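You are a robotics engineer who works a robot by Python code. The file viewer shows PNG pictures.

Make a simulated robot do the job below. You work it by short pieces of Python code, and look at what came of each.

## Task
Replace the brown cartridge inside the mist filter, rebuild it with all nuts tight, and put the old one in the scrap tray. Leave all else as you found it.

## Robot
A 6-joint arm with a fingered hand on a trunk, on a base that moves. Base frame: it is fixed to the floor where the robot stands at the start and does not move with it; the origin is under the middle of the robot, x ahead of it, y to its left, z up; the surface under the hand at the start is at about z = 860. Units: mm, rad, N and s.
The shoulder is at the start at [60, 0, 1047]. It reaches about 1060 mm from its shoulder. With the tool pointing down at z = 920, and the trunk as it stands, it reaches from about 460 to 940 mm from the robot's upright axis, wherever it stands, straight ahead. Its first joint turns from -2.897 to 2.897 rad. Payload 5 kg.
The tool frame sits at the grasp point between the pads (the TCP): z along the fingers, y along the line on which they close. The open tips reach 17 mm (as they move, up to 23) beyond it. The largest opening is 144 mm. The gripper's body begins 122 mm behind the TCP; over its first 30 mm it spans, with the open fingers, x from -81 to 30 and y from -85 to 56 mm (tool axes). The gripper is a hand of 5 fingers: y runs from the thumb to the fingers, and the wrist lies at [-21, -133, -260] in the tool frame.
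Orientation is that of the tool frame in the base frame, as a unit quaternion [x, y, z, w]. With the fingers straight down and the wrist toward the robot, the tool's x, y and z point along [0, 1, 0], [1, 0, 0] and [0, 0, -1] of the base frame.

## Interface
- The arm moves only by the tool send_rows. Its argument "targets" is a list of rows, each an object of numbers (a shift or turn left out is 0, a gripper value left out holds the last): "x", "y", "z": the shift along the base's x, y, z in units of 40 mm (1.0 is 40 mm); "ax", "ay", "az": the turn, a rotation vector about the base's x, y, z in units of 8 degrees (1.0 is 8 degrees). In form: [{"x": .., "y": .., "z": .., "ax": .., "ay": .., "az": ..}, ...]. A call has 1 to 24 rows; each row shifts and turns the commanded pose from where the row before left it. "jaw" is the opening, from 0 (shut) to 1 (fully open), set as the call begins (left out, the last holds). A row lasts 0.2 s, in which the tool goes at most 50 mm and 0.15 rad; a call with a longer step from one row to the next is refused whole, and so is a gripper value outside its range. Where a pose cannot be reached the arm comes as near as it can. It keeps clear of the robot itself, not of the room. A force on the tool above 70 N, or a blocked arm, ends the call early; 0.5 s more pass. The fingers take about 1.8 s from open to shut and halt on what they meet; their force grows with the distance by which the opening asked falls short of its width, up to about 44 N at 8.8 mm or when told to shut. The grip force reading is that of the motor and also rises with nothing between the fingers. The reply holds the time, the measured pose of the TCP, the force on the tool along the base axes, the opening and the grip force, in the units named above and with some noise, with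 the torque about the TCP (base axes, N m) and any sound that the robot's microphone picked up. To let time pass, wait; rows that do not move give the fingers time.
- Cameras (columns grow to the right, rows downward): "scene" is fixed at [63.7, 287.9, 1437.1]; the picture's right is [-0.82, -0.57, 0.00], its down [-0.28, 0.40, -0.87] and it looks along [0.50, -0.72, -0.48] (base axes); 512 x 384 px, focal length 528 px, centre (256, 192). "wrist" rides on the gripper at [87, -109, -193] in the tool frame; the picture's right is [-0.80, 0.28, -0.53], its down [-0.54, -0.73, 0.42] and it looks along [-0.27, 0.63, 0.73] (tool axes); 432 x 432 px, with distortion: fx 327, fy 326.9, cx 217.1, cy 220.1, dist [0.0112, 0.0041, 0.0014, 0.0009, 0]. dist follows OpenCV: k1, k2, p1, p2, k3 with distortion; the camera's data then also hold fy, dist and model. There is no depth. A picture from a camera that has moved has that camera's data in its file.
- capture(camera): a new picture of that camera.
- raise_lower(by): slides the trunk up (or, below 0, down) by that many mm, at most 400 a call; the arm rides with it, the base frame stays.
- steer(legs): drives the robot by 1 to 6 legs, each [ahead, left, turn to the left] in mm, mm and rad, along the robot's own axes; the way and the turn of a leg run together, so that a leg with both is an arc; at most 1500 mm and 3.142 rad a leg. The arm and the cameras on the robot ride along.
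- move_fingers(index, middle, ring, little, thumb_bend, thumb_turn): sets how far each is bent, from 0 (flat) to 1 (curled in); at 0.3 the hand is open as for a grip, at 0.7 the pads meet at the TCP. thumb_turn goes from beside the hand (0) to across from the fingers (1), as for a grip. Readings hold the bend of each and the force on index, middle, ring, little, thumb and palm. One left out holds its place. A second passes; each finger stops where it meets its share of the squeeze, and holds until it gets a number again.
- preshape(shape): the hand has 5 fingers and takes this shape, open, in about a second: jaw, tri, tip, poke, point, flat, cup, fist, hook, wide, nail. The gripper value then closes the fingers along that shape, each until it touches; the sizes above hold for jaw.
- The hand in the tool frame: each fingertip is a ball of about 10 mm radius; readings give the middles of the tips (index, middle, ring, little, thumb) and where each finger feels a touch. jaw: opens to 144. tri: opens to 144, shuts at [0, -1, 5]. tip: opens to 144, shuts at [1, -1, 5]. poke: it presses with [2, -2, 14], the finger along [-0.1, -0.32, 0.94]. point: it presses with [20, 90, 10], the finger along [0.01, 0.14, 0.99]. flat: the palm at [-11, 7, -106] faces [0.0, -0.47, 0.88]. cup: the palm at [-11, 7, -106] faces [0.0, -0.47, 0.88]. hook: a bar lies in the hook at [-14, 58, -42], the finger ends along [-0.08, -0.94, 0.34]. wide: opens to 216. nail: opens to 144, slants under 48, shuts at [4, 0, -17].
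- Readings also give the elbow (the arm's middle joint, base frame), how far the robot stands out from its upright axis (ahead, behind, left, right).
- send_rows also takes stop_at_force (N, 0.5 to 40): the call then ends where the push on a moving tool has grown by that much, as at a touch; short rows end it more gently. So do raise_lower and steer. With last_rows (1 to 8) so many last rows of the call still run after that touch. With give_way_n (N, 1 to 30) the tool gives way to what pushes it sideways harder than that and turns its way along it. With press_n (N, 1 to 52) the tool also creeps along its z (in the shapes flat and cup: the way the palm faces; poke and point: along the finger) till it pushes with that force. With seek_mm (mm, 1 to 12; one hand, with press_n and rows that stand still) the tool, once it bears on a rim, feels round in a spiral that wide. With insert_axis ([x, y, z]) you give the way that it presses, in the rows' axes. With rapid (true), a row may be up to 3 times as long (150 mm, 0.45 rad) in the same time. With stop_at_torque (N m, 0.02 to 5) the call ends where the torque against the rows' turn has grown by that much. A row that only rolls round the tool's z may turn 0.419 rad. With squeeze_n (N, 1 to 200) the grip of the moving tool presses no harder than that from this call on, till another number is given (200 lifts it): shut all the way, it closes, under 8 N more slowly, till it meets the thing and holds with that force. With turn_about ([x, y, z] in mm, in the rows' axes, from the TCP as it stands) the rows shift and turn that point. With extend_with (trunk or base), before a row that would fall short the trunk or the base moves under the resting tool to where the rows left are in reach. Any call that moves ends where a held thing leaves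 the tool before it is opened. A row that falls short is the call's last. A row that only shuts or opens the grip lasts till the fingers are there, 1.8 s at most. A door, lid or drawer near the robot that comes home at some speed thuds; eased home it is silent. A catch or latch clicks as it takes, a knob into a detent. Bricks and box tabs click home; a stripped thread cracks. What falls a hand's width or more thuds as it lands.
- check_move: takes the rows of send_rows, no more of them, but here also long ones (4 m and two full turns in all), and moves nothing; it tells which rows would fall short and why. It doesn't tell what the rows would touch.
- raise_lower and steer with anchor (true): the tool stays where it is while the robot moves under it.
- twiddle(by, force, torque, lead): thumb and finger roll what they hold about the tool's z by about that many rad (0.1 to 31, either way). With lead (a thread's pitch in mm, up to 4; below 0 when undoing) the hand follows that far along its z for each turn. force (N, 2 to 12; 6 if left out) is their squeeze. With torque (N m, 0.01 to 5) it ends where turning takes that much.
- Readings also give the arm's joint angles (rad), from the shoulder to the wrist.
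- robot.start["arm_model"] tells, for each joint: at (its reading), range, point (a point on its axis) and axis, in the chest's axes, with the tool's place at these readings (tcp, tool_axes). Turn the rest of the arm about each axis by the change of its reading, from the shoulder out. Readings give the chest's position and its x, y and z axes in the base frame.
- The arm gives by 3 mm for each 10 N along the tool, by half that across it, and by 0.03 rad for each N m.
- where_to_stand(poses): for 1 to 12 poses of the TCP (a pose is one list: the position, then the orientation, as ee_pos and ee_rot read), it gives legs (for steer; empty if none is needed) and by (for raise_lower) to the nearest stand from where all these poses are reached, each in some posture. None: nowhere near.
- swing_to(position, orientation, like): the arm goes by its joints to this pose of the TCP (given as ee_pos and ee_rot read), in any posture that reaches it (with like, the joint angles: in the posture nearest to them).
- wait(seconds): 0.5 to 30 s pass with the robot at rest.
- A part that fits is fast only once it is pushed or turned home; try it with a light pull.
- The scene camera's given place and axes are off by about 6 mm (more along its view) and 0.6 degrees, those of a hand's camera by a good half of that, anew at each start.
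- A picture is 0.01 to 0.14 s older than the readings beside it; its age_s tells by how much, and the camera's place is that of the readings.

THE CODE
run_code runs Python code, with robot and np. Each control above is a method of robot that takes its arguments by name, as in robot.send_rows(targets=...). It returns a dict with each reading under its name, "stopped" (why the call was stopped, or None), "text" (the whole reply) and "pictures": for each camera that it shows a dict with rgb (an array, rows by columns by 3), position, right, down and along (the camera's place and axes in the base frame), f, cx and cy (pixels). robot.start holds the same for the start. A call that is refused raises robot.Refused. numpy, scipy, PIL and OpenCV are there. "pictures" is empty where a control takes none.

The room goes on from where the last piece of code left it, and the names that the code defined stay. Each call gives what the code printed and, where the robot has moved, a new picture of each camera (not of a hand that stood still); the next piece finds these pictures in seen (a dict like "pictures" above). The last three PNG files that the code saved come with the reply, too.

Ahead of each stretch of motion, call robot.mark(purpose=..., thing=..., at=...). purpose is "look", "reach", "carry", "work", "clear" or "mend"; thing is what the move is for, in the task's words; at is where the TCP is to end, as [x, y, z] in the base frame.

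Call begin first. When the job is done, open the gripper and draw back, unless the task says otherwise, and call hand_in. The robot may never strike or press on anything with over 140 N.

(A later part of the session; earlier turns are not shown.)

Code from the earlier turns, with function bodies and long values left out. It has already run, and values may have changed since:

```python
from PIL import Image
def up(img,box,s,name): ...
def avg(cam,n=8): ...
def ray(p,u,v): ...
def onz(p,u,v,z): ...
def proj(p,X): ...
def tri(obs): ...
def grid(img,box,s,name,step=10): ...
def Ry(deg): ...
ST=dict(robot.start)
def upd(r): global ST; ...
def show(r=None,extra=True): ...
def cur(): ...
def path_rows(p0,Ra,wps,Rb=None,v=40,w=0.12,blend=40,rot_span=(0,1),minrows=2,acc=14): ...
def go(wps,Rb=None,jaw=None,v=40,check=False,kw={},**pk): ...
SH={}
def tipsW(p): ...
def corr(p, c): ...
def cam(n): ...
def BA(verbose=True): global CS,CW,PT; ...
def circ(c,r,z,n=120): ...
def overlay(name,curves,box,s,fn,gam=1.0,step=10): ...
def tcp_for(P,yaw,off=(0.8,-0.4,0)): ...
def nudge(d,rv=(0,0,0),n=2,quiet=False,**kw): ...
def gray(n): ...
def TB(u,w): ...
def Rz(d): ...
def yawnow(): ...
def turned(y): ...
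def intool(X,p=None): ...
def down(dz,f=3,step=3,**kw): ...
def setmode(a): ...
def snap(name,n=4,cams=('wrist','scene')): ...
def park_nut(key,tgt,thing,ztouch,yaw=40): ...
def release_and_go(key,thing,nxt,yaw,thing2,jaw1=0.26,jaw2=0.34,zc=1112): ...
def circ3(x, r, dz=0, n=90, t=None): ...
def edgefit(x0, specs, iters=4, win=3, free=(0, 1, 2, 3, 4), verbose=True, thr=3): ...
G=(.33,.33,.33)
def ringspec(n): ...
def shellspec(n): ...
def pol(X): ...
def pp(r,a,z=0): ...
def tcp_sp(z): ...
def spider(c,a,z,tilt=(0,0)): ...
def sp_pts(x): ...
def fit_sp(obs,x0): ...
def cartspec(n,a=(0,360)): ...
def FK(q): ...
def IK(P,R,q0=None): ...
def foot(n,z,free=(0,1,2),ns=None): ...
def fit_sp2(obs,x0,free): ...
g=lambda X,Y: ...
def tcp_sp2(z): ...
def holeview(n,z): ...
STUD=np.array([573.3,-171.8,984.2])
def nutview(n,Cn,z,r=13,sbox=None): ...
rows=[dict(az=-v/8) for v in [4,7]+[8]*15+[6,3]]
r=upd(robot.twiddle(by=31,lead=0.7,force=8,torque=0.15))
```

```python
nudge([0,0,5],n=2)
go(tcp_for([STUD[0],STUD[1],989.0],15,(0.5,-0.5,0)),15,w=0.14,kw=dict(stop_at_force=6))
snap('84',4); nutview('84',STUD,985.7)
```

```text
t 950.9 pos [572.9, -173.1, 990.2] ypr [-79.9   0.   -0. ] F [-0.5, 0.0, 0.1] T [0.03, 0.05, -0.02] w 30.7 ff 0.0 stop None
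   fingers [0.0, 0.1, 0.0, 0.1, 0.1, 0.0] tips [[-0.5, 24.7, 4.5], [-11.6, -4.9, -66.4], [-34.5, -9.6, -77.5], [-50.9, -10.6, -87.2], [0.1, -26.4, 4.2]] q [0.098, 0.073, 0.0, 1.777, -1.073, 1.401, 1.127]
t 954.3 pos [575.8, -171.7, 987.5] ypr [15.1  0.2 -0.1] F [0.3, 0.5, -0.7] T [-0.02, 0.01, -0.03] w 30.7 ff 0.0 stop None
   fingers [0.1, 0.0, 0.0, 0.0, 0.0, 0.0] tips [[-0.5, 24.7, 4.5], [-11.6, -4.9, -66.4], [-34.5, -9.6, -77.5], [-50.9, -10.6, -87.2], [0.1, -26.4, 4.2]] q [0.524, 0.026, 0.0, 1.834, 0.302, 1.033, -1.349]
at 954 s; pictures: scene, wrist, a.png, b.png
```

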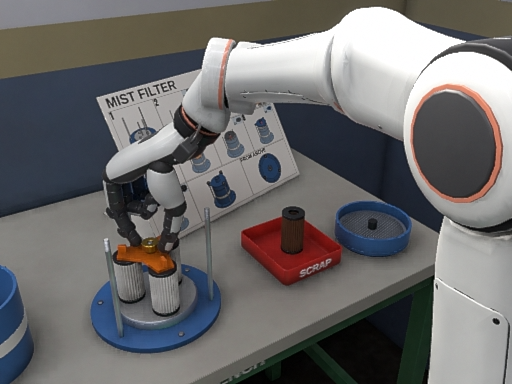

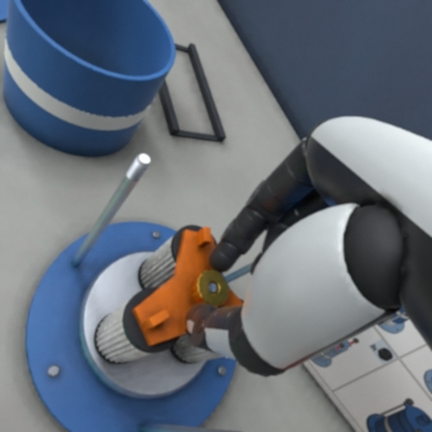

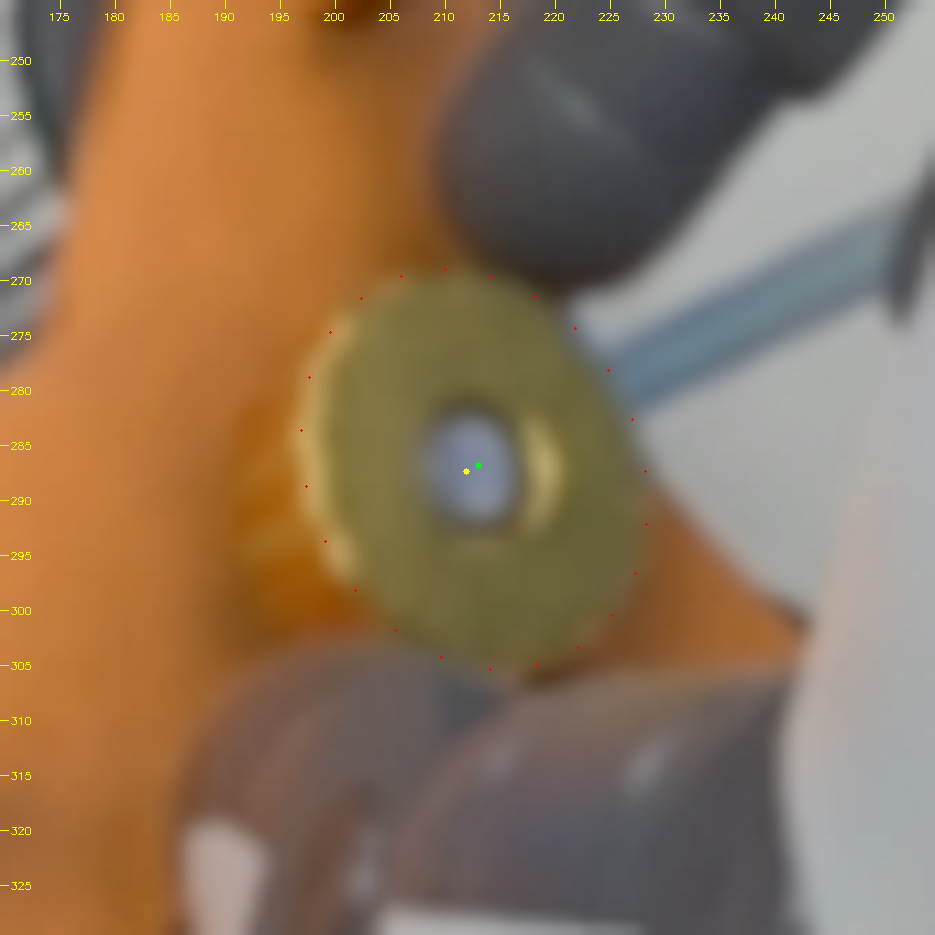

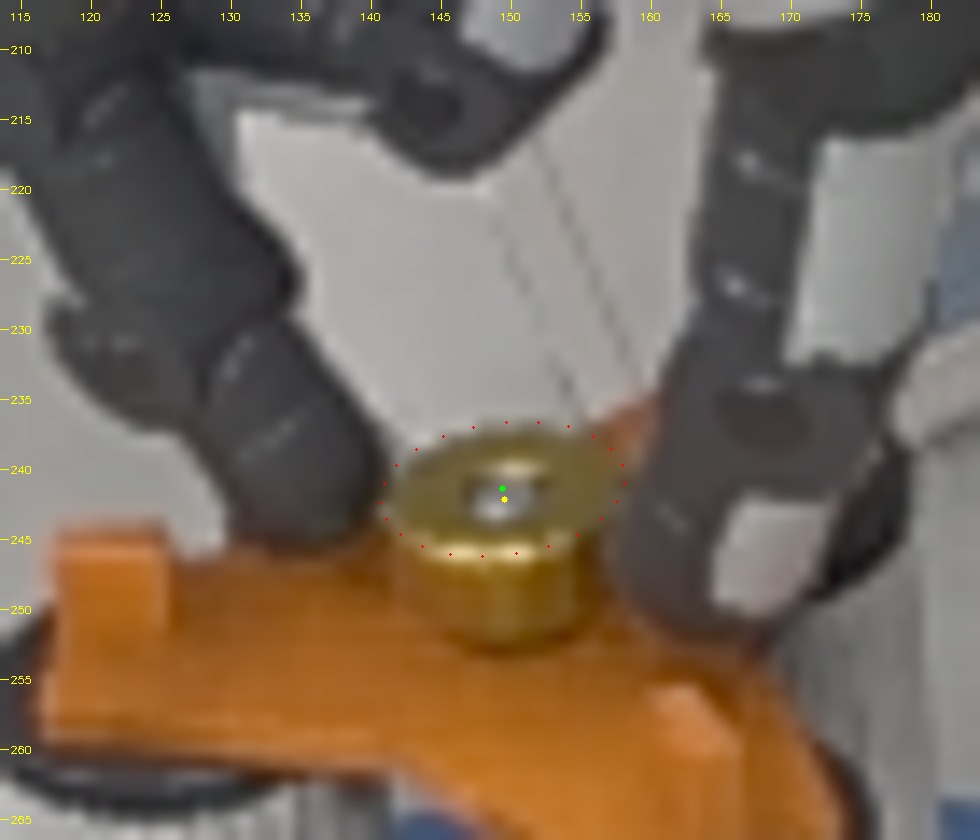

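```python
snap('t0',3)
Image.fromarray(SH['t0_w']['rgb']).resize((864,864),Image.LANCZOS).save('a.png')
Image.fromarray(SH['t0_s']['rgb']).resize((1024,768),Image.LANCZOS).save('b.png')
print(sorted(SH.keys()))
```

```text
['0_s', '0_w', '10_w', '11_s', '11_w', '12_s', '12_w', '13_s', '13_w', '14_s', '14_w', '15_s', '15_w', '16_s', '16_w', '17_s', '17_w', '18_s', '18_w', '19_s', '19_w', '1_s', '1_w', '20_s', '20_w', '21_s', '21_w', '22_s', '22_w', '23_s', '23_w', '24_s', '24_w', '25_s', '25_w', '26_s', '26_w', '27_s', '27_w', '28_s', '28_w', '29_s', '29_w', '2_s', '2_w', '30_s', '30_w', '31_s', '31_w', '32_s', '32_w', '33_s', '33_w', '34_s', '34_w', '35_s', '35_w', '36_s', '36_w', '37_s', '37_w', '38_s', '38_w', '39_s', '39_w', '3_s', '3_w', '40_s', '40_w', '41_s', '41_w', '42_s', '42_w', '43_s', '43_w', '44_s', '44_w', '45_s', '45_w', '46_s', '46_w', '47_s', '47_w', '48_s', '48_w', '49_s', '49_w', '4_s', '4_w', '50_s', '50_w', '51_s', '51_w', '52_s', '52_w', '53_s', '53_w', '54_w', '55_w', '56_s', '56_w', '57_s', '57_w', '58_s', '58_w', '59_s', '59_w', '5_s', '5_w', '60_s', '60_w', '61_w', '62_w', '63_w', '64_s', '64_w', '65_s', '65_w', '66_s', '66_w', '67_s', '67_w', '68_s', '68_w', '69_w', '6_s', '6_w', '70_w', '71_w', '72_s', '72_w', '73_s', '73_w', '74_s', '74_w', '75_s', '75_w', '76_s', '76_w', '77_s', '77_w', '78_s', '78_w', '79_s', '79_w', '7_w', '80_s', '80_w', '81_s', '81_w', '82_s', '82_w', '83_s', '83_w', '84_s', '84_w', '8_w', '9_s', '9_w', 'brassb_s', 'brassb_w', 'lidb_w', 'nut2a_w', 'nut2b_w', 'nut3a_w', 'nut3b_w', 't0_s', 't0_w']
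at 954 s; pictures: a.png, b.png
```

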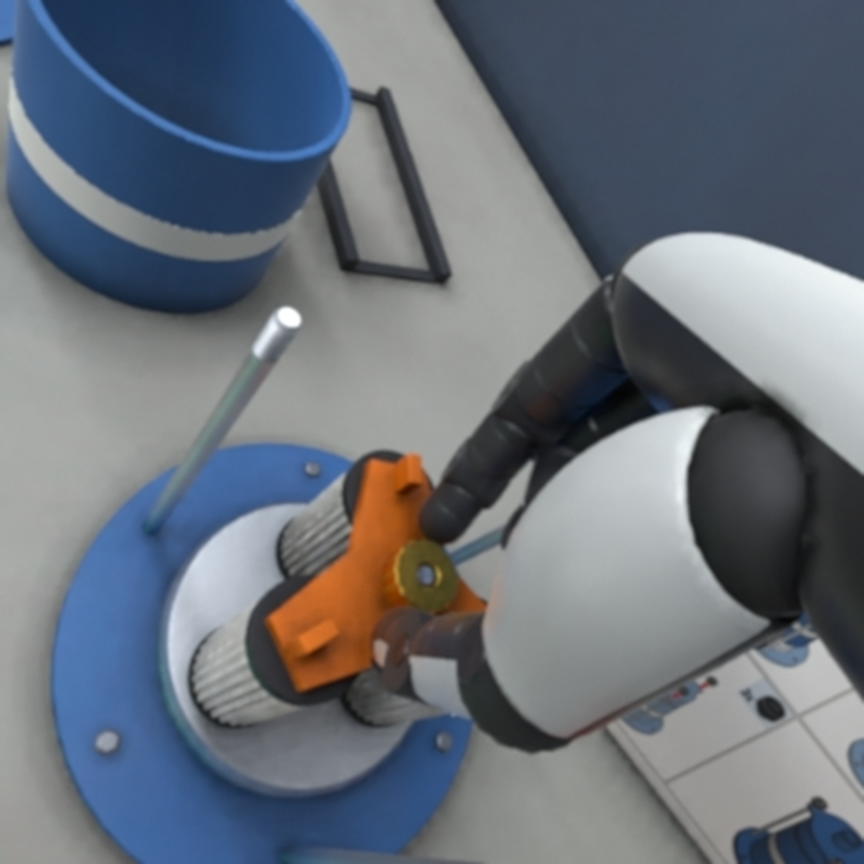

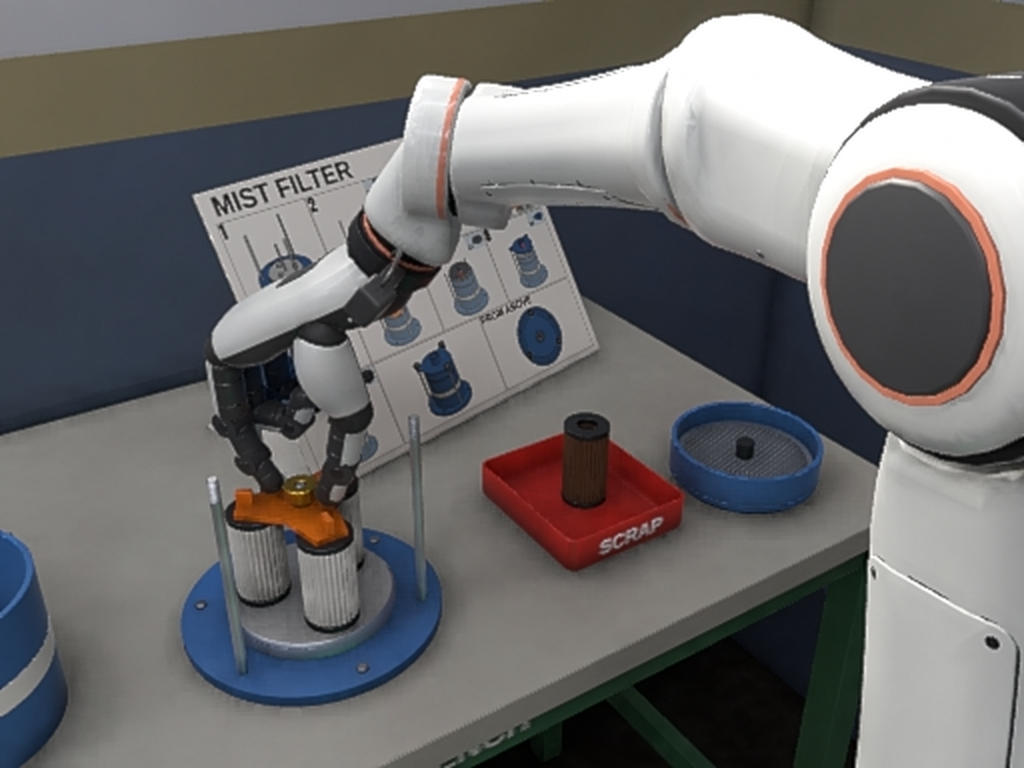

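```python
robot.mark(purpose='work',thing='brass nut',at=[574.0,-171.7,987.8])
r=nudge([-1.0,0,0.3],n=3,jaw=0.0,squeeze_n=28)
r=nudge([0,0,0],n=2)
snap('t1',3,('wrist',))
p,R=cur(); ta=(np.r_[573.3,-171.8,p[2]]-p)
print('about',ta)
r=nudge([0,0,0],rv=(0,0,-60),n=20,stop_at_torque=0.4,turn_about=[float(x) for x in ta])
print(r['text'][:600])
snap('t2',3)
a=np.hstack([SH[k]['rgb'][200:380,120:300] for k in ('t0_w','t1_w','t2_w')])
Image.fromarray(a).resize((1620,540),Image.LANCZOS).save('a.png')
```

```text
t 956.0 pos [574.1, -170.6, 987.4] ypr [14.9  0.4 -0.1] F [2.0, -1.6, 0.1] T [-0.03, -0.02, -0.05] w 20.9 ff 27.7 stop None
   fingers [25.4, 0.0, 0.0, 0.0, 24.1, 0.1] tips [[0.8, 19.4, 5.0], [-11.8, -5.2, -80.0], [-34.9, -9.8, -91.5], [-52.4, -8.7, -97.6], [0.3, -21.3, 3.4]] q [0.524, 0.023, 0.0, 1.838, 0.304, 1.033, -1.346]
t 956.5 pos [574.1, -170.6, 987.4] ypr [14.9  0.3 -0. ] F [1.0, -0.6, 0.2] T [0.0, -0.02, -0.09] w 20.9 ff 27.8 stop None
   fingers [25.5, 0.0, 0.1, 0.0, 24.1, 0.0] tips [[0.8, 19.4, 5.0], [-12.3, -2.9, -82.9], [-35.2, -7.3, -93.1], [-51.6, -6.9, -99.8], [0.3, -21.3, 3.4]] q [0.525, 0.023, 0.0, 1.838, 0.304, 1.033, -1.346]
about [-0.8 -1.2  0. ]
t 961.2 pos [574.1, -171.3, 988.7] ypr [-25.5   0.2   0. ] F [-0.8, -0.7, -0.3] T [0.01, -0.05, 0.42] w 19.1 ff 27.5 stop stopped in row 15: the torque grew by the amount asked; the commanded pose is now the measured one
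   fingers [28.9, 0.0, 0.1, 0.1, 29.7, 0.0] tips [[1.1, 18.0, 4.4], [-12.3, -2.9, -82.9], [-35.2, -7.3, -93.1], [-51.6, -6.9, -99.8], [-0.4, -20.1, 3.9]] q [0.337, -0.099, 0.0, 1.967, -0.3, 0.74, -0.016]
clock: 961.2
ee_pos: [574.1, -171.3, 988.7]
ee_rot: [0.846, 0.534, -0.001, -0.001]
wrist_force: [-0.8, -0.7, -0.3]
torque: [0.01, -0.05, 0.42]
width: 19.1
finger_force: 27.5
shape: tip
bend: [0.65, 1.0, 1.0, 1.0, 0.64, 1.0]
finger forces: [28.9, 0.0, 0.1, 0.1, 29.7, 0.0]
fingertips: [[1.1, 18.0, 4.4], [-12.3, -2.9, -82.9], [-35.2, -7.3, -93.1], [-51.6, -6.9, -99.8], [-0.4, -20.1, 3.9]]
touch: [[0.4, 11.9, 5.6], -, -, -, [1.1, -13.6, 3.8]]
joint angles: [0.337, -0.099, 0.0, 1.967, -0.3, 0.74, -0.016]
elbow: [63.9, 2.2, 1331.5]
joints allow a turn about the tool's z of: [2.269, -2.094]
trunk tra
at 961 s; pictures: scene, wrist, a.png
```

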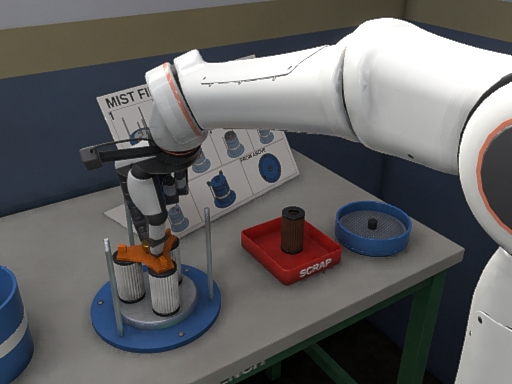

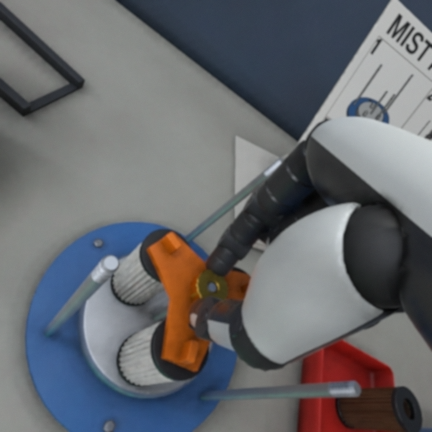

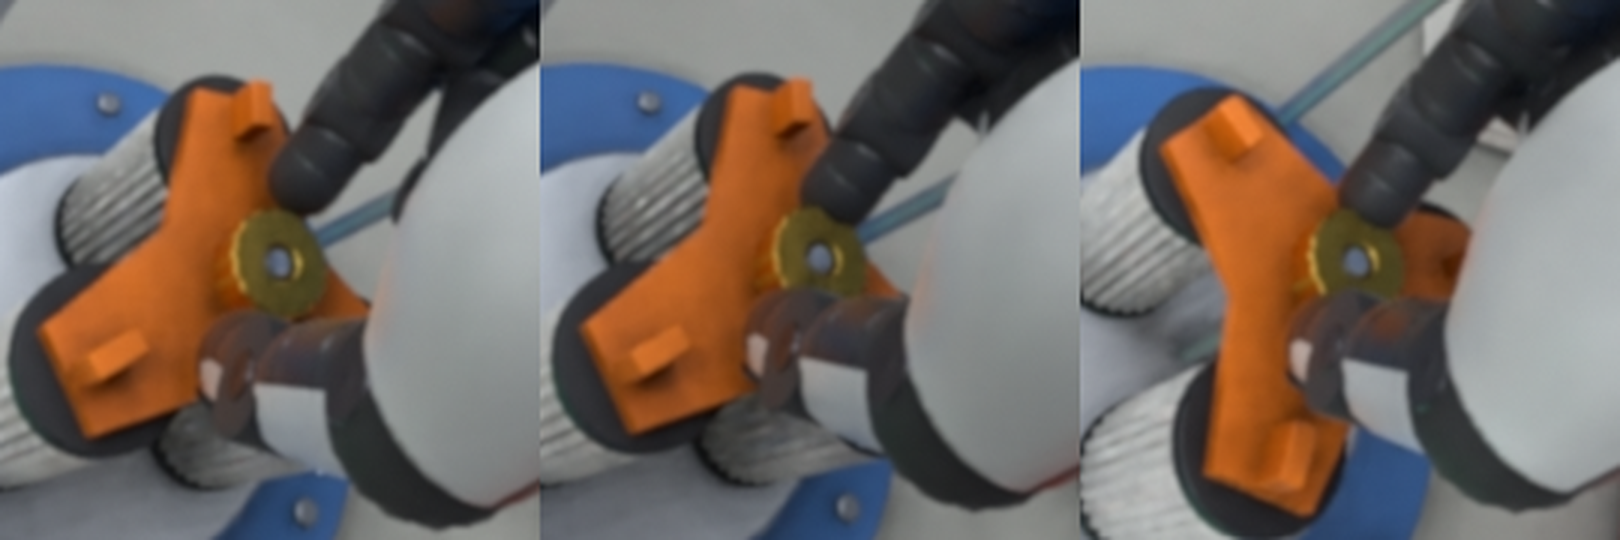

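```python
x0=[700.5,59,980,0,0]
overlay('t0_w',[circ3(x0,71.5,0,t=np.radians(np.arange(0,360,4.))),circ3(x0,67.4,0,t=np.radians(np.arange(0,360,4.))),circ3(x0,71.5,-119,t=np.radians(np.arange(0,360,4.)))],(0,0,200,170),5,'a.png',gam=0.8)
x1=[369,-553,901.5,0,0]
overlay('t2_s',[circ3(x1,71.5,0,t=np.radians(np.arange(0,360,4.))),circ3(x1,71.5,-41,t=np.radians(np.arange(0,360,4.)))],(325,190,425,265),10,'b.png',gam=0.8)
for dz in (0,70):
    ch=list(ST['chest position']); ST['chest position']=[ch[0],ch[1],ch[2]+dz]
    q=[1.0,0,0,1.8,0.3,1.0,-1.5]
    for P,y in [((697,62,1100),60),((697,62,970),60),((697,62,1180),60),((568,-167,1180),68),((568,-167,980),68),((373,-546,891),-10),((373,-546,1110),0),((568,-167,1110),65),((706,254,886),50),((573,-170,1050),40),((548,57,879),45),((561,-84,1050),40),((503,-225,1050),40),((654,-204,1050),40)]:
        qq,e=IK(np.array(P,float),Ry(y),q); print(dz,P,y,np.round(qq,2).tolist(),round(e,1))
    ST['chest position']=ch
```

```text
0 (697, 62, 1100) 60 [0.11, 0.45, -0.0, 1.02, 0.08, 1.7, -1.69] 0.0
0 (697, 62, 970) 60 [0.11, 0.43, 0.0, 1.36, 0.27, 1.36, -1.75] 0.0
0 (697, 62, 1180) 60 [0.11, 0.58, 0.0, 0.61, -0.08, 2.02, -1.69] 0.0
0 (568, -167, 1180) 68 [0.56, 0.43, 0.0, 0.84, -0.28, 2.47, -2.48] 0.0
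0 (568, -167, 980) 68 [0.56, 0.34, -0.0, 1.46, 0.08, 1.8, -2.41] 0.0
0 (373, -546, 891) -10 [1.25, 0.43, 0.0, 1.56, 0.41, 1.11, -1.75] 0.0
0 (373, -546, 1110) 0 [1.26, 0.47, 0.0, 0.96, 0.04, 1.82, -1.81] 0.0
0 (568, -167, 1110) 65 [0.56, 0.33, 0.0, 1.16, -0.08, 2.12, -2.35] 0.0
0 (706, 254, 886) 50 [-0.23, 0.49, 0.0, 1.49, 0.37, 0.83, -1.21] 0.0
0 (573, -170, 1050) 40 [0.57, 0.15, -0.0, 1.54, 0.19, 1.54, -1.85] 0.0
0 (548, 57, 879) 45 [0.13, 0.02, 0.0, 2.12, 0.57, 0.86, -1.67] 0.0
0 (561, -84, 1050) 40 [0.42, 0.01, 0.0, 1.71, 0.22, 1.41, -1.69] 0.0
0 (503, -225, 1050) 40 [0.75, 0.09, 0.0, 1.61, 0.15, 1.66, -2.05] 0.0
0 (654, -204, 1050) 40 [0.54, 0.42, 0.0, 1.18, 0.14, 1.61, -1.8] 0.0
70 (697, 62, 1100) 60 [0.11, 0.42, 0.0, 1.23, 0.18, 1.5, -1.72] 0.0
70 (697, 62, 970) 60 [0.11, 0.47, 0.0, 1.47, 0.37, 1.21, -1.81] 0.0
70 (697, 62, 1180) 60 [0.11, 0.46, -0.0, 0.98, 0.06, 1.73, -1.69] 0.0
70 (568, -167, 1180) 68 [0.56, 0.35, -0.0, 1.13, -0.11, 2.17, -2.42] 0.0
70 (568, -167, 980) 68 [0.56, 0.38, 0.0, 1.57, 0.16, 1.63, -2.43] 0.0
70 (373, -546, 891) -10 [1.25, 0.5, 0.0, 1.63, 0.53, 0.98, -1.84] 0.0
70 (373, -546, 1110) 0 [1.26, 0.43, -0.0, 1.19, 0.15, 1.61, -1.83] 0.0
70 (568, -167, 1110) 65 [0.56, 0.31, 0.0, 1.36, 0.03, 1.91, -2.34] 0.0
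70 (706, 254, 886) 50 [-0.23, 0.56, 0.0, 1.55, 0.51, 0.69, -1.31] 0.0
70 (573, -170, 1050) 40 [0.57, 0.17, 0.0, 1.68, 0.29, 1.37, -1.9] 0.0
70 (548, 57, 879) 45 [0.13, 0.13, 0.0, 2.19, 0.78, 0.72, -1.85] 0.0
70 (561, -84, 1050) 40 [0.42, 0.03, 0.0, 1.85, 0.33, 1.24, -1.75] 0.0
70 (503, -225, 1050) 40 [0.75, 0.11, 0.0, 1.76, 0.24, 1.49, -2.09] 0.0
70 (654, -204, 1050) 40 [0.54, 0.42, -0.0, 1.35, 0.24, 1.44, -1.84] 0.0
at 961 s; pictures: a.png, b.png
```

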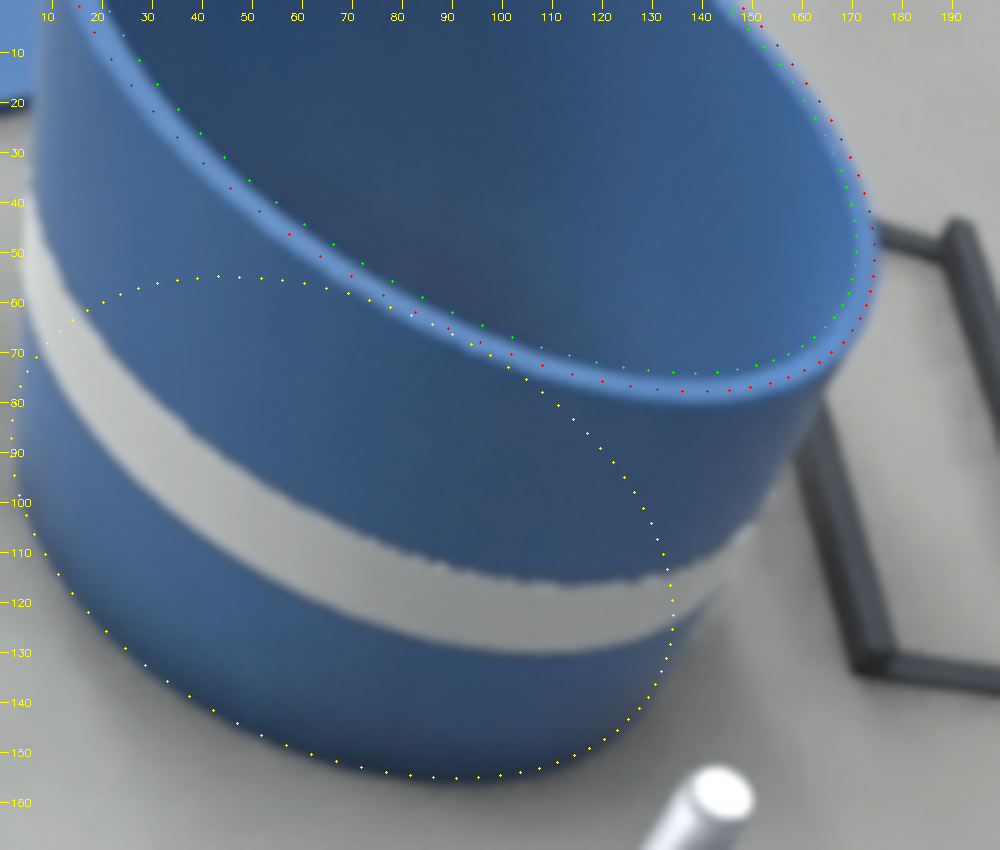

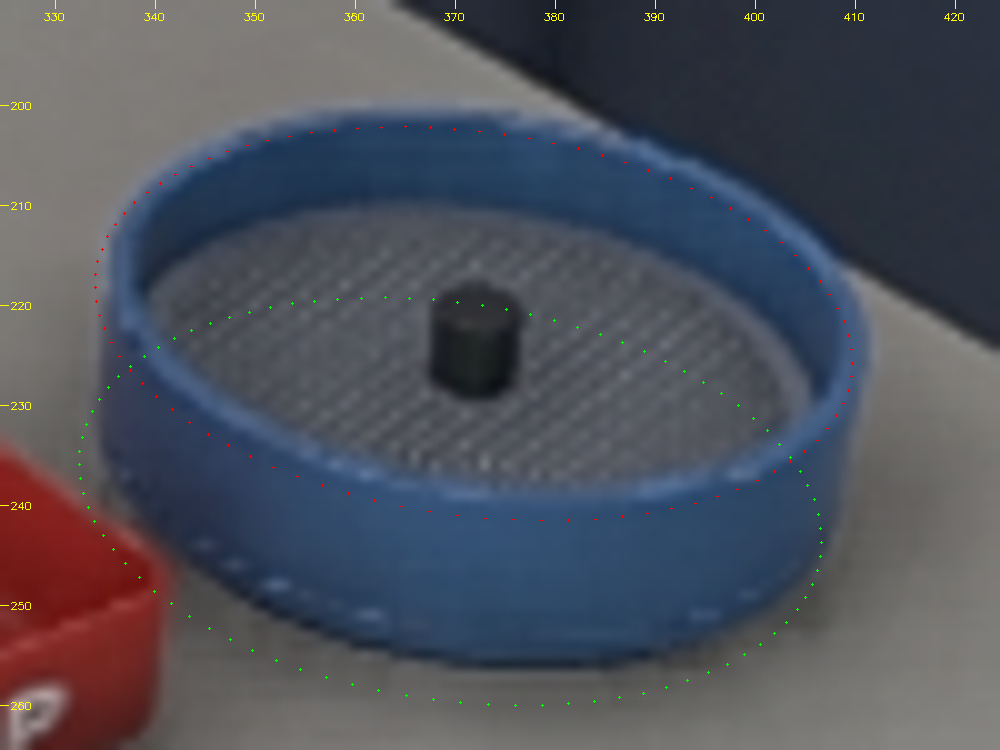

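```python
p,R=cur()
robot.mark(purpose='clear',thing='brass nut',at=[float(p[0]),float(p[1]),1090.0])
nudge([0,0,0],n=1,jaw=0.23,squeeze_n=20)
snap('t3',2,('wrist',))
H=tcp_for([700.5,59,1035],60.2,(-7.5,-1.5,0)); print(H)
robot.mark(purpose='reach',thing='filter shell',at=[float(H[0]),float(H[1]),969.5])
go([[p[0],p[1],1120],[H[0],H[1],1120],H],60.2,blend=60,rot_span=(0.22,0.92))
r=upd(robot.preshape(shape='wide')); show(r)
snap('t4',3)
```

```text
t 962.7 pos [574.2, -171.1, 988.6] ypr [-26.2   0.2   0. ] F [0.6, 0.6, 0.3] T [0.06, -0.02, -0.01] w 35.8 ff 0.1 stop None
   fingers [0.1, 0.0, 0.1, 0.0, 0.1, 0.0] tips [[1.1, 27.4, 6.3], [-12.0, -6.6, -68.3], [-35.0, -10.9, -79.8], [-52.7, -10.7, -87.7], [-0.7, -27.8, 3.7]] q [0.332, -0.099, 0.0, 1.965, -0.319, 0.744, 0.01]
[ 694.7   64.  1035. ]
t 967.4 pos [696.5, 63.8, 1033.6] ypr [60.5  0.2  0.1] F [0.0, 0.0, 0.2] T [-0.01, 0.03, -0.02] w 35.2 ff 0.2 stop None
   fingers [0.0, 0.0, 0.0, 0.1, 0.1, 0.1] tips [[0.5, 26.2, 4.8], [-12.2, -6.9, -66.7], [-35.6, -9.4, -78.3], [-52.7, -10.7, -87.7], [-0.7, -27.8, 3.7]] q [0.106, 0.419, 0.0, 1.218, 0.169, 1.518, -1.716]
t 968.3 pos [696.6, 64.1, 1033.9] ypr [60.5  0.2  0.2] F [0.2, 0.6, 0.3] T [0.04, 0.01, 0.01] w 212.9 ff 0.2 stop None
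   fingers [0.0, 0.1, 0.1, 0.0, 0.0, 0.0] tips [[6.7, 112.9, -21.0], [-16.2, 109.5, -19.6], [-40.5, 112.5, -25.9], [-66.3, 99.2, -42.6], [-0.7, -117.8, -21.2]] q [0.106, 0.421, 0.0, 1.216, 0.171, 1.52, -1.717]
at 968 s; pictures: scene, wrist
```

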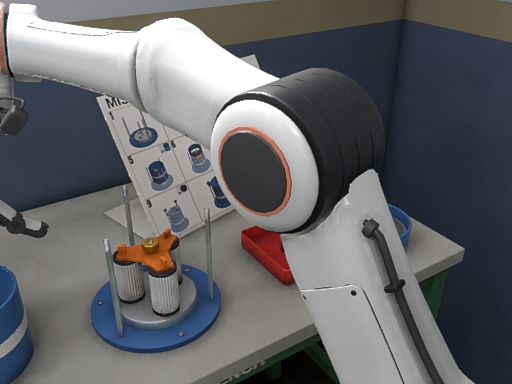

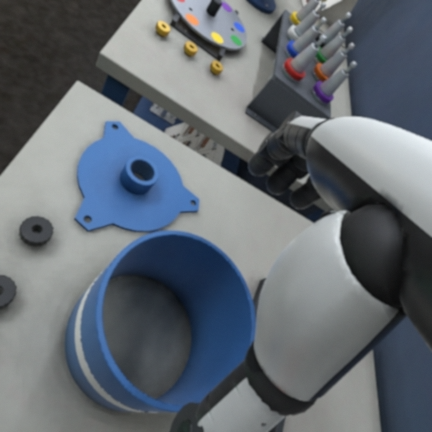

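```python
ims=[]
for k in ['36_s','38_s','39_s','40_s','41_s','t4_s']:
    ims.append(np.array(Image.fromarray(SH[k]['rgb'][215:335,100:210]).resize((440,480),Image.LANCZOS)))
Image.fromarray(np.vstack([np.hstack(ims[:3]),np.hstack(ims[3:])])).save('a.png')
x=edgefit([700.5,59,980,0,0],[('t4_w',67.4,0,(80,260),1,G),('t4_w',71.5,0,(30,130),1,G)],free=(0,1))
t=np.radians(np.arange(0,360,4.))
overlay('t4_w',[circ3(x,71.5,0,t=t),circ3(x,67.4,0,t=t),circ3(x,71.5,-119,t=t),circ3(x,67.4,-119,t=t)],(55,220,275,430),4.5,'b.png',gam=0.8)
print(intool(x[:3]))
```

```text
fit [699.7, 56.8, 980.0, 0.0, 0.0] n [43, 19] med 0.19
Traceback (most recent call last):
  File "code108", line 7, in <module>
    overlay('t4_w',[circ3(x,71.5,0,t=t),circ3(x,67.4,0,t=t),circ3(x,71.5,-119,t=t),circ3(x,67.4,-119,t=t)],(55,220,275,430),4.5,'b.png',gam=0.8)
    ~~~~~~~^^^^^^^^^^^^^^^^^^^^^^^^^^^^^^^^^^^^^^^^^^^^^^^^^^^^^^^^^^^^^^^^^^^^^^^^^^^^^^^^^^^^^^^^^^^^^^^^^^^^^^^^^^^^^^^^^^^^^^^^^^^^^^^^^^^^^
  File "code8", line 7, in overlay
    grid(img,box,s,fn,step); im=np.array(Image.open(fn))
    ~~~~^^^^^^^^^^^^^^^^^^^
  File "code2", line 35, in grid
    im=np.array(Image.fromarray(img[y0:y1,x0:x1]).resize(((x1-x0)*s,(y1-y0)*s),Image.BICUBIC))
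                ~~~~~~~~~~~~~~~~~~~~~~~~~~~~~~~~~~~~~~~~^^^^^^^^^^^^^^^^^^^^^^^^^^^^^^^^^^^^^
TypeError: 'float' object cannot be interpreted as an integer
at 968 s; pictures: a.png
```

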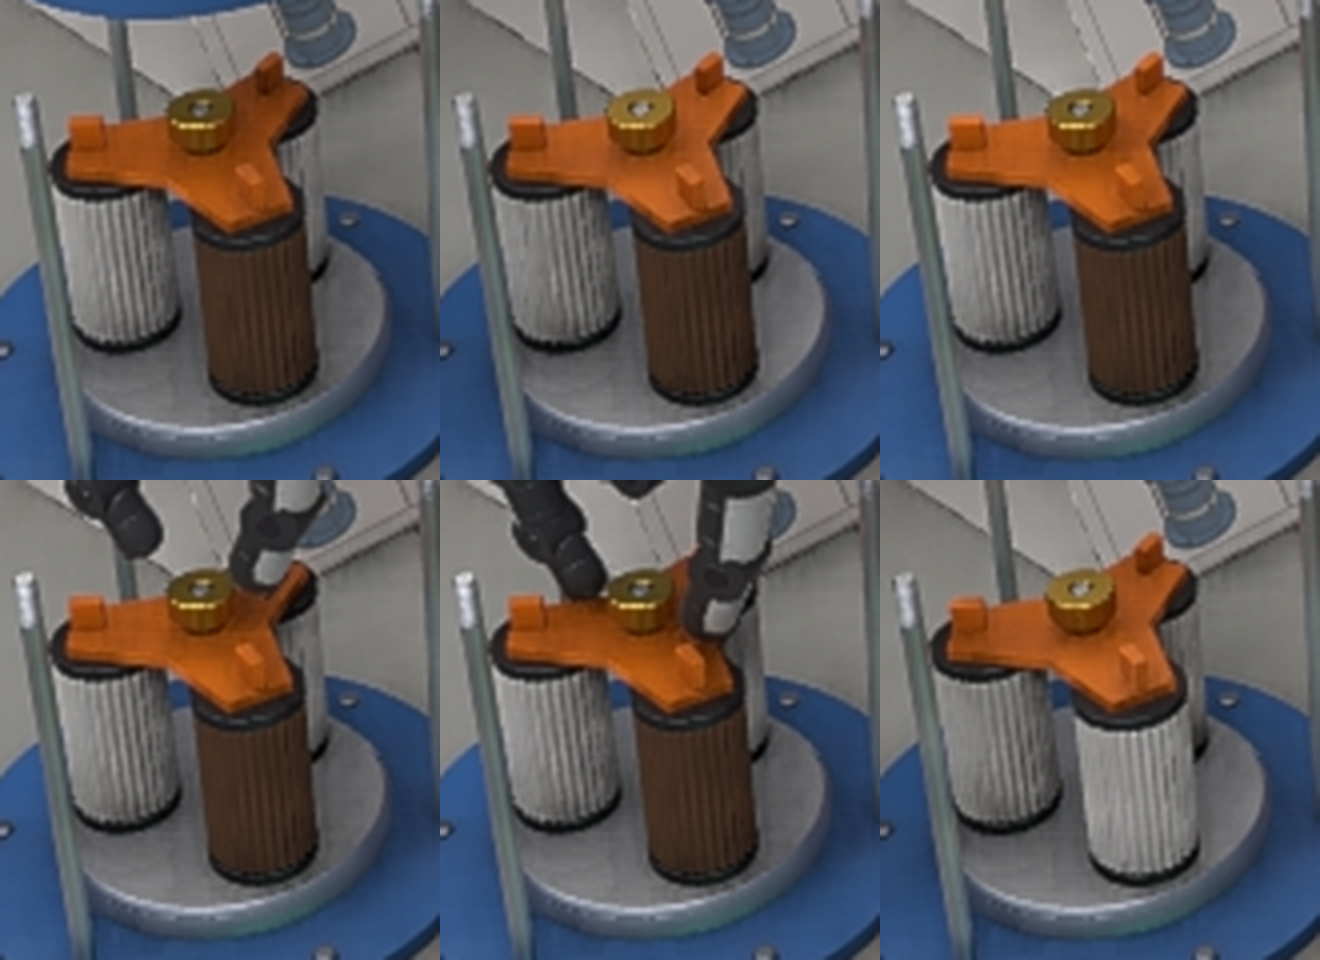

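```python
overlay('t4_w',[circ3(x,71.5,0,t=t),circ3(x,67.4,0,t=t),circ3(x,71.5,-119,t=t),circ3(x,67.4,-119,t=t)],(55,220,275,430),5,'b.png',gam=0.8)
print(intool(x[:3]))
```

```text
[-6.5 -4.9 53.9]
at 968 s; pictures: b.png
```

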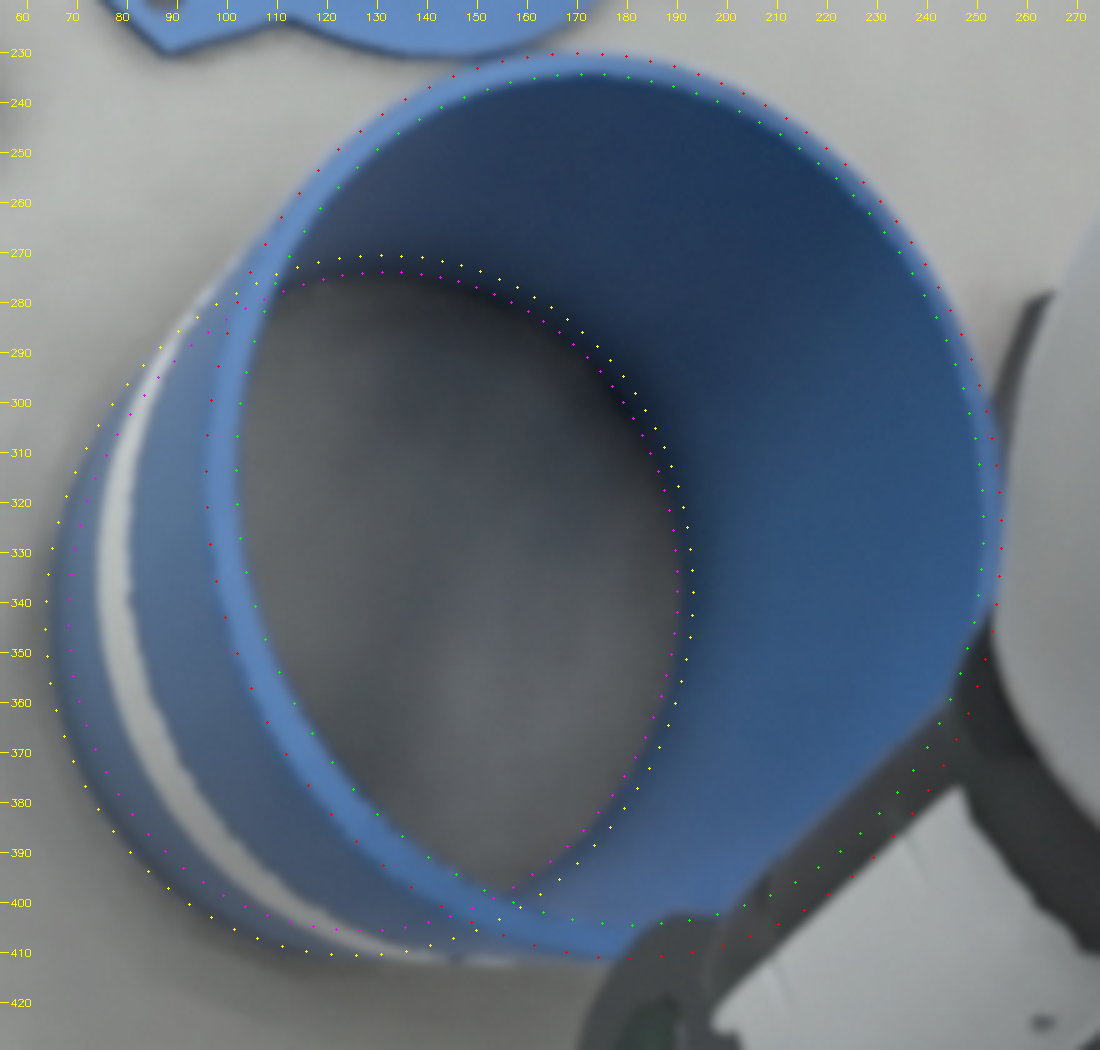

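```python
SC=x[:3].copy()
H=tcp_for([SC[0],SC[1],969.5],60.4,(-7.5,-1.5,0)); print(H)
go([H],60.4,jaw=0.77,v=22,kw=dict(squeeze_n=25))
print(intool(SC))
snap('t5',2)
```

```text
[693.9  61.8 969.5]
t 969.8 pos [691.6, 62.1, 971.2] ypr [60.2  0.3 -0.2] F [0.1, 0.2, 0.0] T [-0.04, 0.01, 0.01] w 168.6 ff 0.0 stop None
   fingers [0.0, 0.0, 0.0, 0.1, 0.0, 0.1] tips [[8.1, 92.2, -1.4], [-14.9, 92.0, -1.2], [-39.3, 93.8, -7.1], [-61.1, 90.5, -34.0], [0.4, -97.3, -5.4]] q [0.11, 0.419, 0.0, 1.374, 0.262, 1.363, -1.758]
[-9.6 -0.6 -8.8]
at 970 s; pictures: scene, wrist
```

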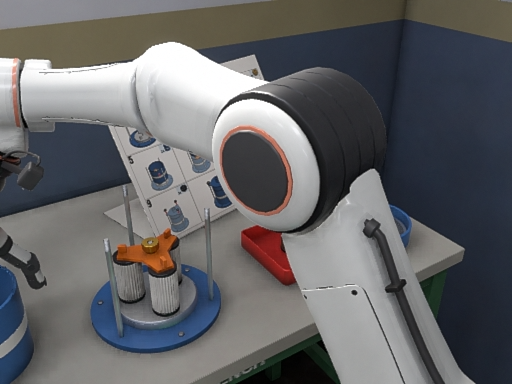

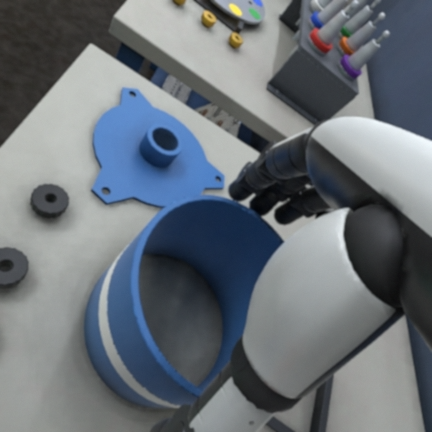

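```python
d=cur()[1].apply([-1.5,0.3,1.5]); nudge(d,n=2,squeeze_n=25)
print(intool(SC))
r=upd(robot.move_fingers(index=0.43,middle=0.43,ring=0.45,thumb_bend=0.5)); show(r); print(r['touch'])
```

```text
t 970.5 pos [695.0, 60.9, 967.5] ypr [60.2  0.3 -0.2] F [0.4, 0.4, 1.3] T [0.03, -0.02, 0.01] w 164.9 ff 0.1 stop None
   fingers [0.0, 0.1, 0.0, 0.1, 0.0, 0.0] tips [[8.6, 92.1, -2.6], [-15.7, 92.6, -0.8], [-39.3, 93.8, -7.1], [-61.1, 90.5, -34.0], [-0.3, -93.8, -3.6]] q [0.11, 0.424, 0.0, 1.368, 0.264, 1.36, -1.759]
[ -6.1  -1.3 -12.5]
t 971.8 pos [694.6, 60.9, 970.2] ypr [60.5  0.2 -0.3] F [3.1, -0.4, 2.7] T [-0.02, 0.08, 0.16] w 145.2 ff 22.5 stop None
   fingers [4.7, 9.3, 8.2, 0.0, 21.8, 0.0] tips [[8.5, 72.7, 5.7], [-16.7, 72.8, 4.8], [-40.4, 64.9, 0.6], [-62.4, 90.9, -33.8], [3.6, -87.4, 1.3]] q [0.11, 0.424, 0.0, 1.367, 0.26, 1.363, -1.763]
[[8.3, 64.7, 0.7], [-15.3, 66.1, 4.4], [-37.1, 59.0, -0.2], None, [3.3, -76.9, -10.2]]
at 972 s; pictures: scene, wrist
```

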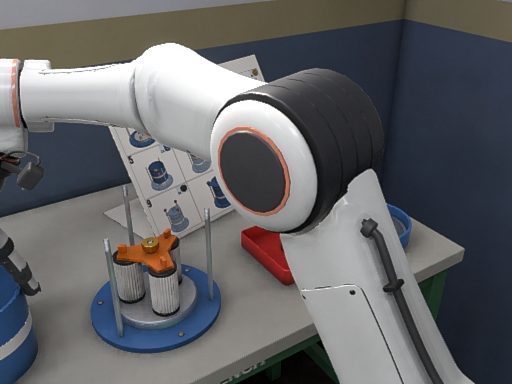

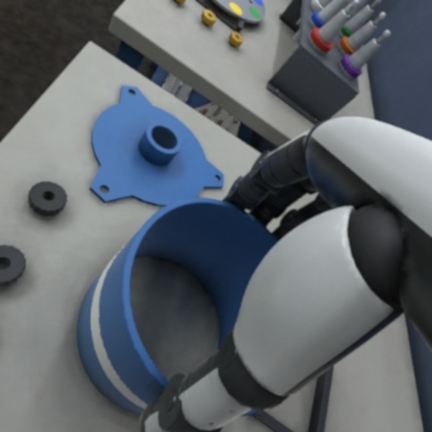

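```python
snap('t6',3)
def shfit(n,x0,free=(0,1,2,3,4),box=(60,180,300,430),extra=[]):
    x=edgefit(x0,[(n+'_w',67.4,0,(80,220),1,G),(n+'_w',71.5,0,(75,125),1,G),(n+'_w',71.5,-119,(130,235),1,G)]+extra,free=free,win=4)
    t=np.radians(np.arange(0,360,4.))
    overlay(n+'_w',[circ3(x,71.5,0,t=t),circ3(x,67.4,0,t=t),circ3(x,71.5,-119,t=t),circ3(x,67.4,-119,t=t)],box,4,'a.png',gam=0.8)
    print('in tool',intool(x[:3]))
    return x
x=shfit('t6',[698,54,980,0,0])
```

```text
fit [695.7, 53.4, 981.5, -0.0, -0.1] n [35, 4, 24] med 0.13
in tool [ -4.6  -6.1 -11.3]
at 972 s; pictures: a.png
```

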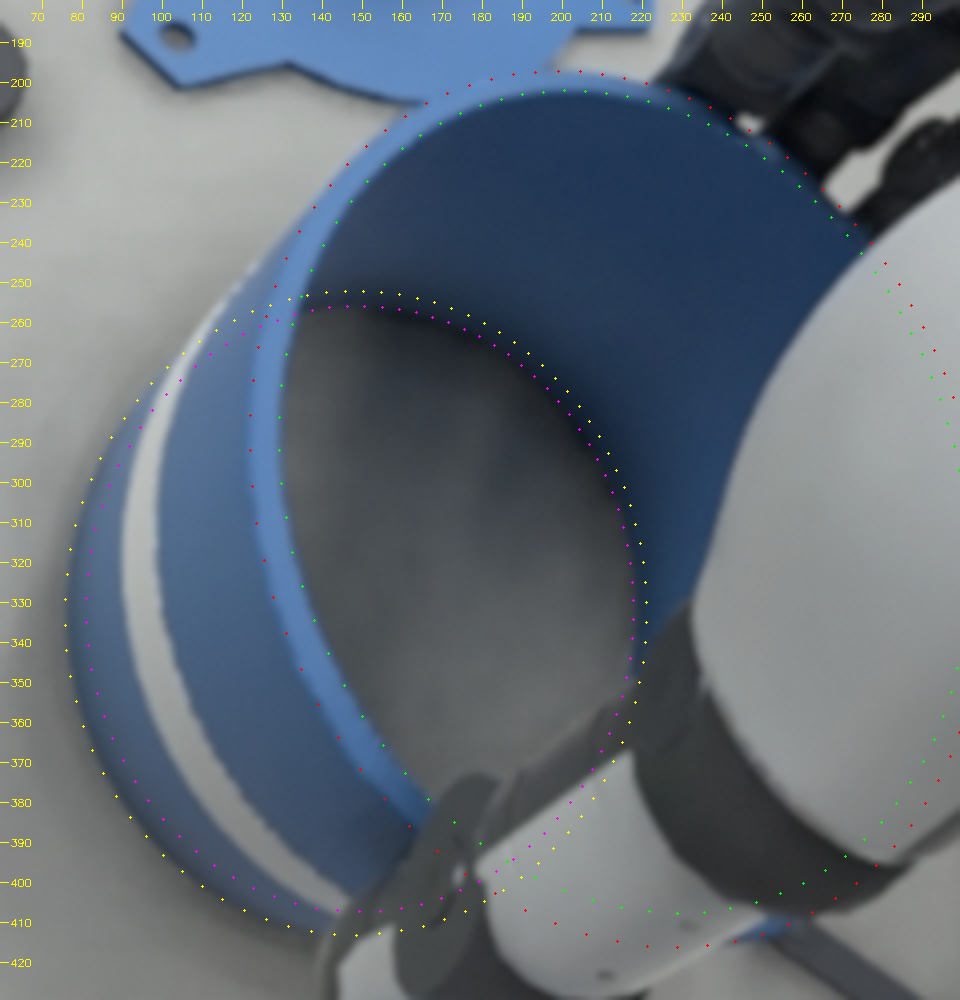

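```python
robot.mark(purpose='carry',thing='filter shell',at=[570.0,-166.0,979.0])
r=nudge([0,0,18],n=3); print(r['touch'])
snap('t7',3)
x=shfit('t7',[695.7,53.4,997,0,0])
```

```text
t 972.9 pos [694.0, 59.7, 986.0] ypr [60.3  0.3 -0.1] F [0.9, 0.3, -7.2] T [0.04, -0.01, 0.0] w 145.2 ff 20.5 stop None
   fingers [4.7, 8.2, 8.2, 0.0, 20.6, 0.1] tips [[8.5, 72.7, 5.7], [-16.7, 72.8, 4.8], [-40.4, 64.9, 0.6], [-62.4, 90.9, -33.8], [4.6, -87.9, 0.8]] q [0.113, 0.414, 0.0, 1.34, 0.239, 1.401, -1.751]
[[7.6, 65.0, 0.4], [-14.3, 65.0, 3.7], [-37.6, 59.1, 0.5], None, [3.3, -76.8, -10.4]]
fit [694.2, 52.3, 996.8, -0.0, -0.3] n [34, 2, 25] med 0.11
in tool [ -3.8  -6.4 -10.8]
at 973 s; pictures: scene, wrist, a.png
```

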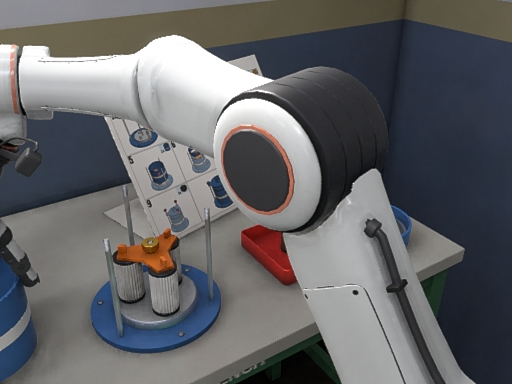

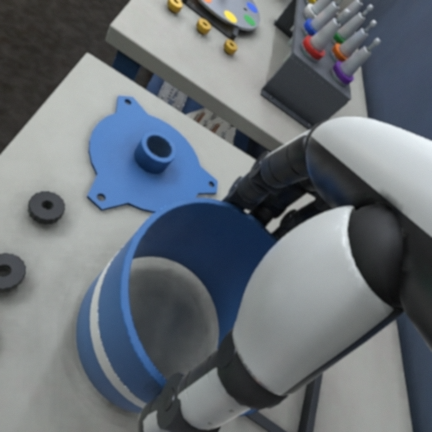

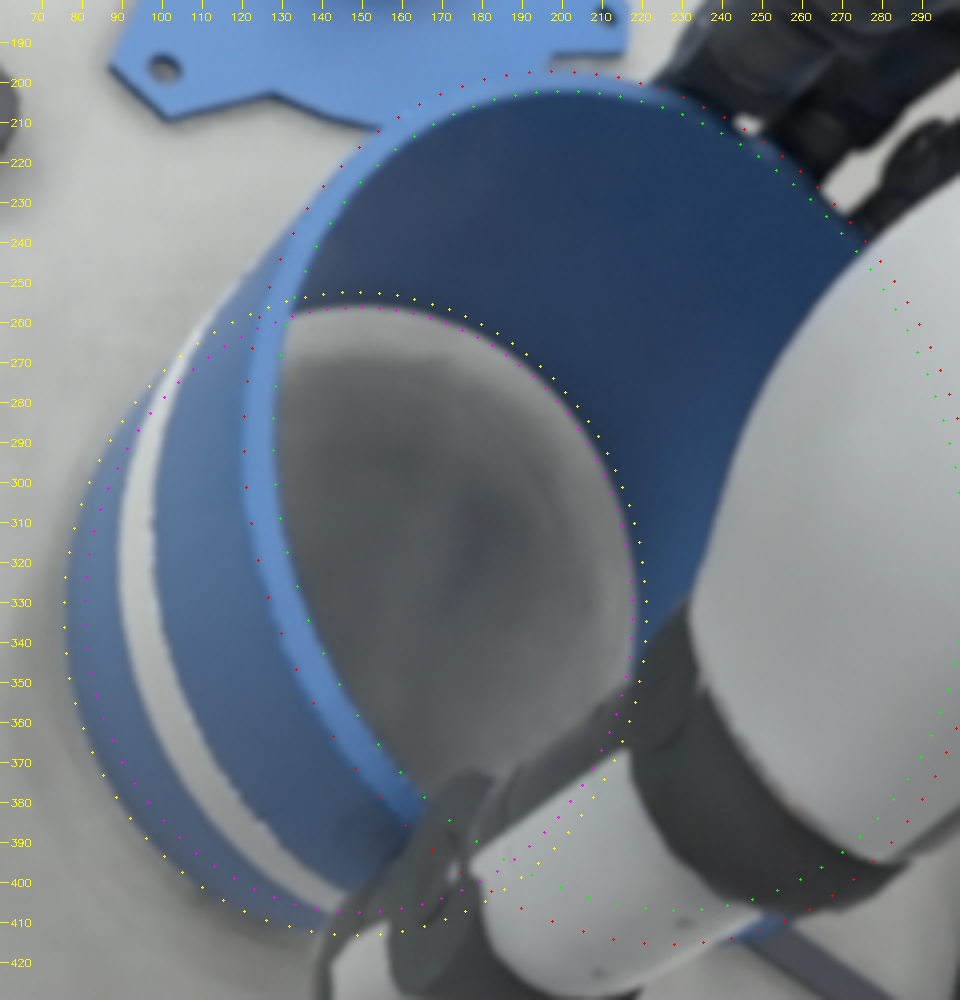

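```python
SHOFF2=intool(x[:3]); p,R=cur()
H=tcp_for([573.2,-171.8,0],68,(SHOFF2[0],SHOFF2[1],0)); print(H)
go([[p[0],p[1],1185],[H[0],H[1],1185],[H[0],H[1],1160]],68,v=32,blend=45,rot_span=(0.3,0.9),acc=10)
print(ST['touch'])
snap('t8',3)
p,R=cur(); c=p+R.apply(SHOFF2)
x=shfit('t8',[c[0],c[1],c[2],0,0])
overlay('t8_s',[circ3(x,71.5,0,t=t),circ3(x,71.5,-119,t=t)],(60,60,230,270),5,'b.png',gam=0.8)
```

```text
[ 572.1 -164.5    0. ]
t 976.9 pos [571.0, -165.3, 1162.0] ypr [68.1 -0.2 -0.2] F [-0.2, 1.8, -7.0] T [0.02, 0.02, -0.01] w 145.0 ff 20.8 stop None
   fingers [4.8, 8.0, 8.2, 0.1, 20.3, 0.0] tips [[8.5, 72.7, 5.7], [-16.8, 71.7, 4.1], [-40.8, 63.7, -0.2], [-62.4, 90.9, -33.8], [4.6, -87.9, 0.8]] q [0.553, 0.398, 0.0, 0.932, -0.22, 2.365, -2.445]
[[9.2, 64.7, 1.0], [-15.6, 64.5, 3.9], [-37.0, 58.5, 0.0], None, [3.9, -76.7, -9.3]]
fit [572.6, -172.7, 1172.2, -0.1, -0.9] n [29, 10, 19] med 0.22
in tool [ -4.3  -6.3 -10.2]
at 977 s; pictures: scene, wrist, a.png, b.png
```

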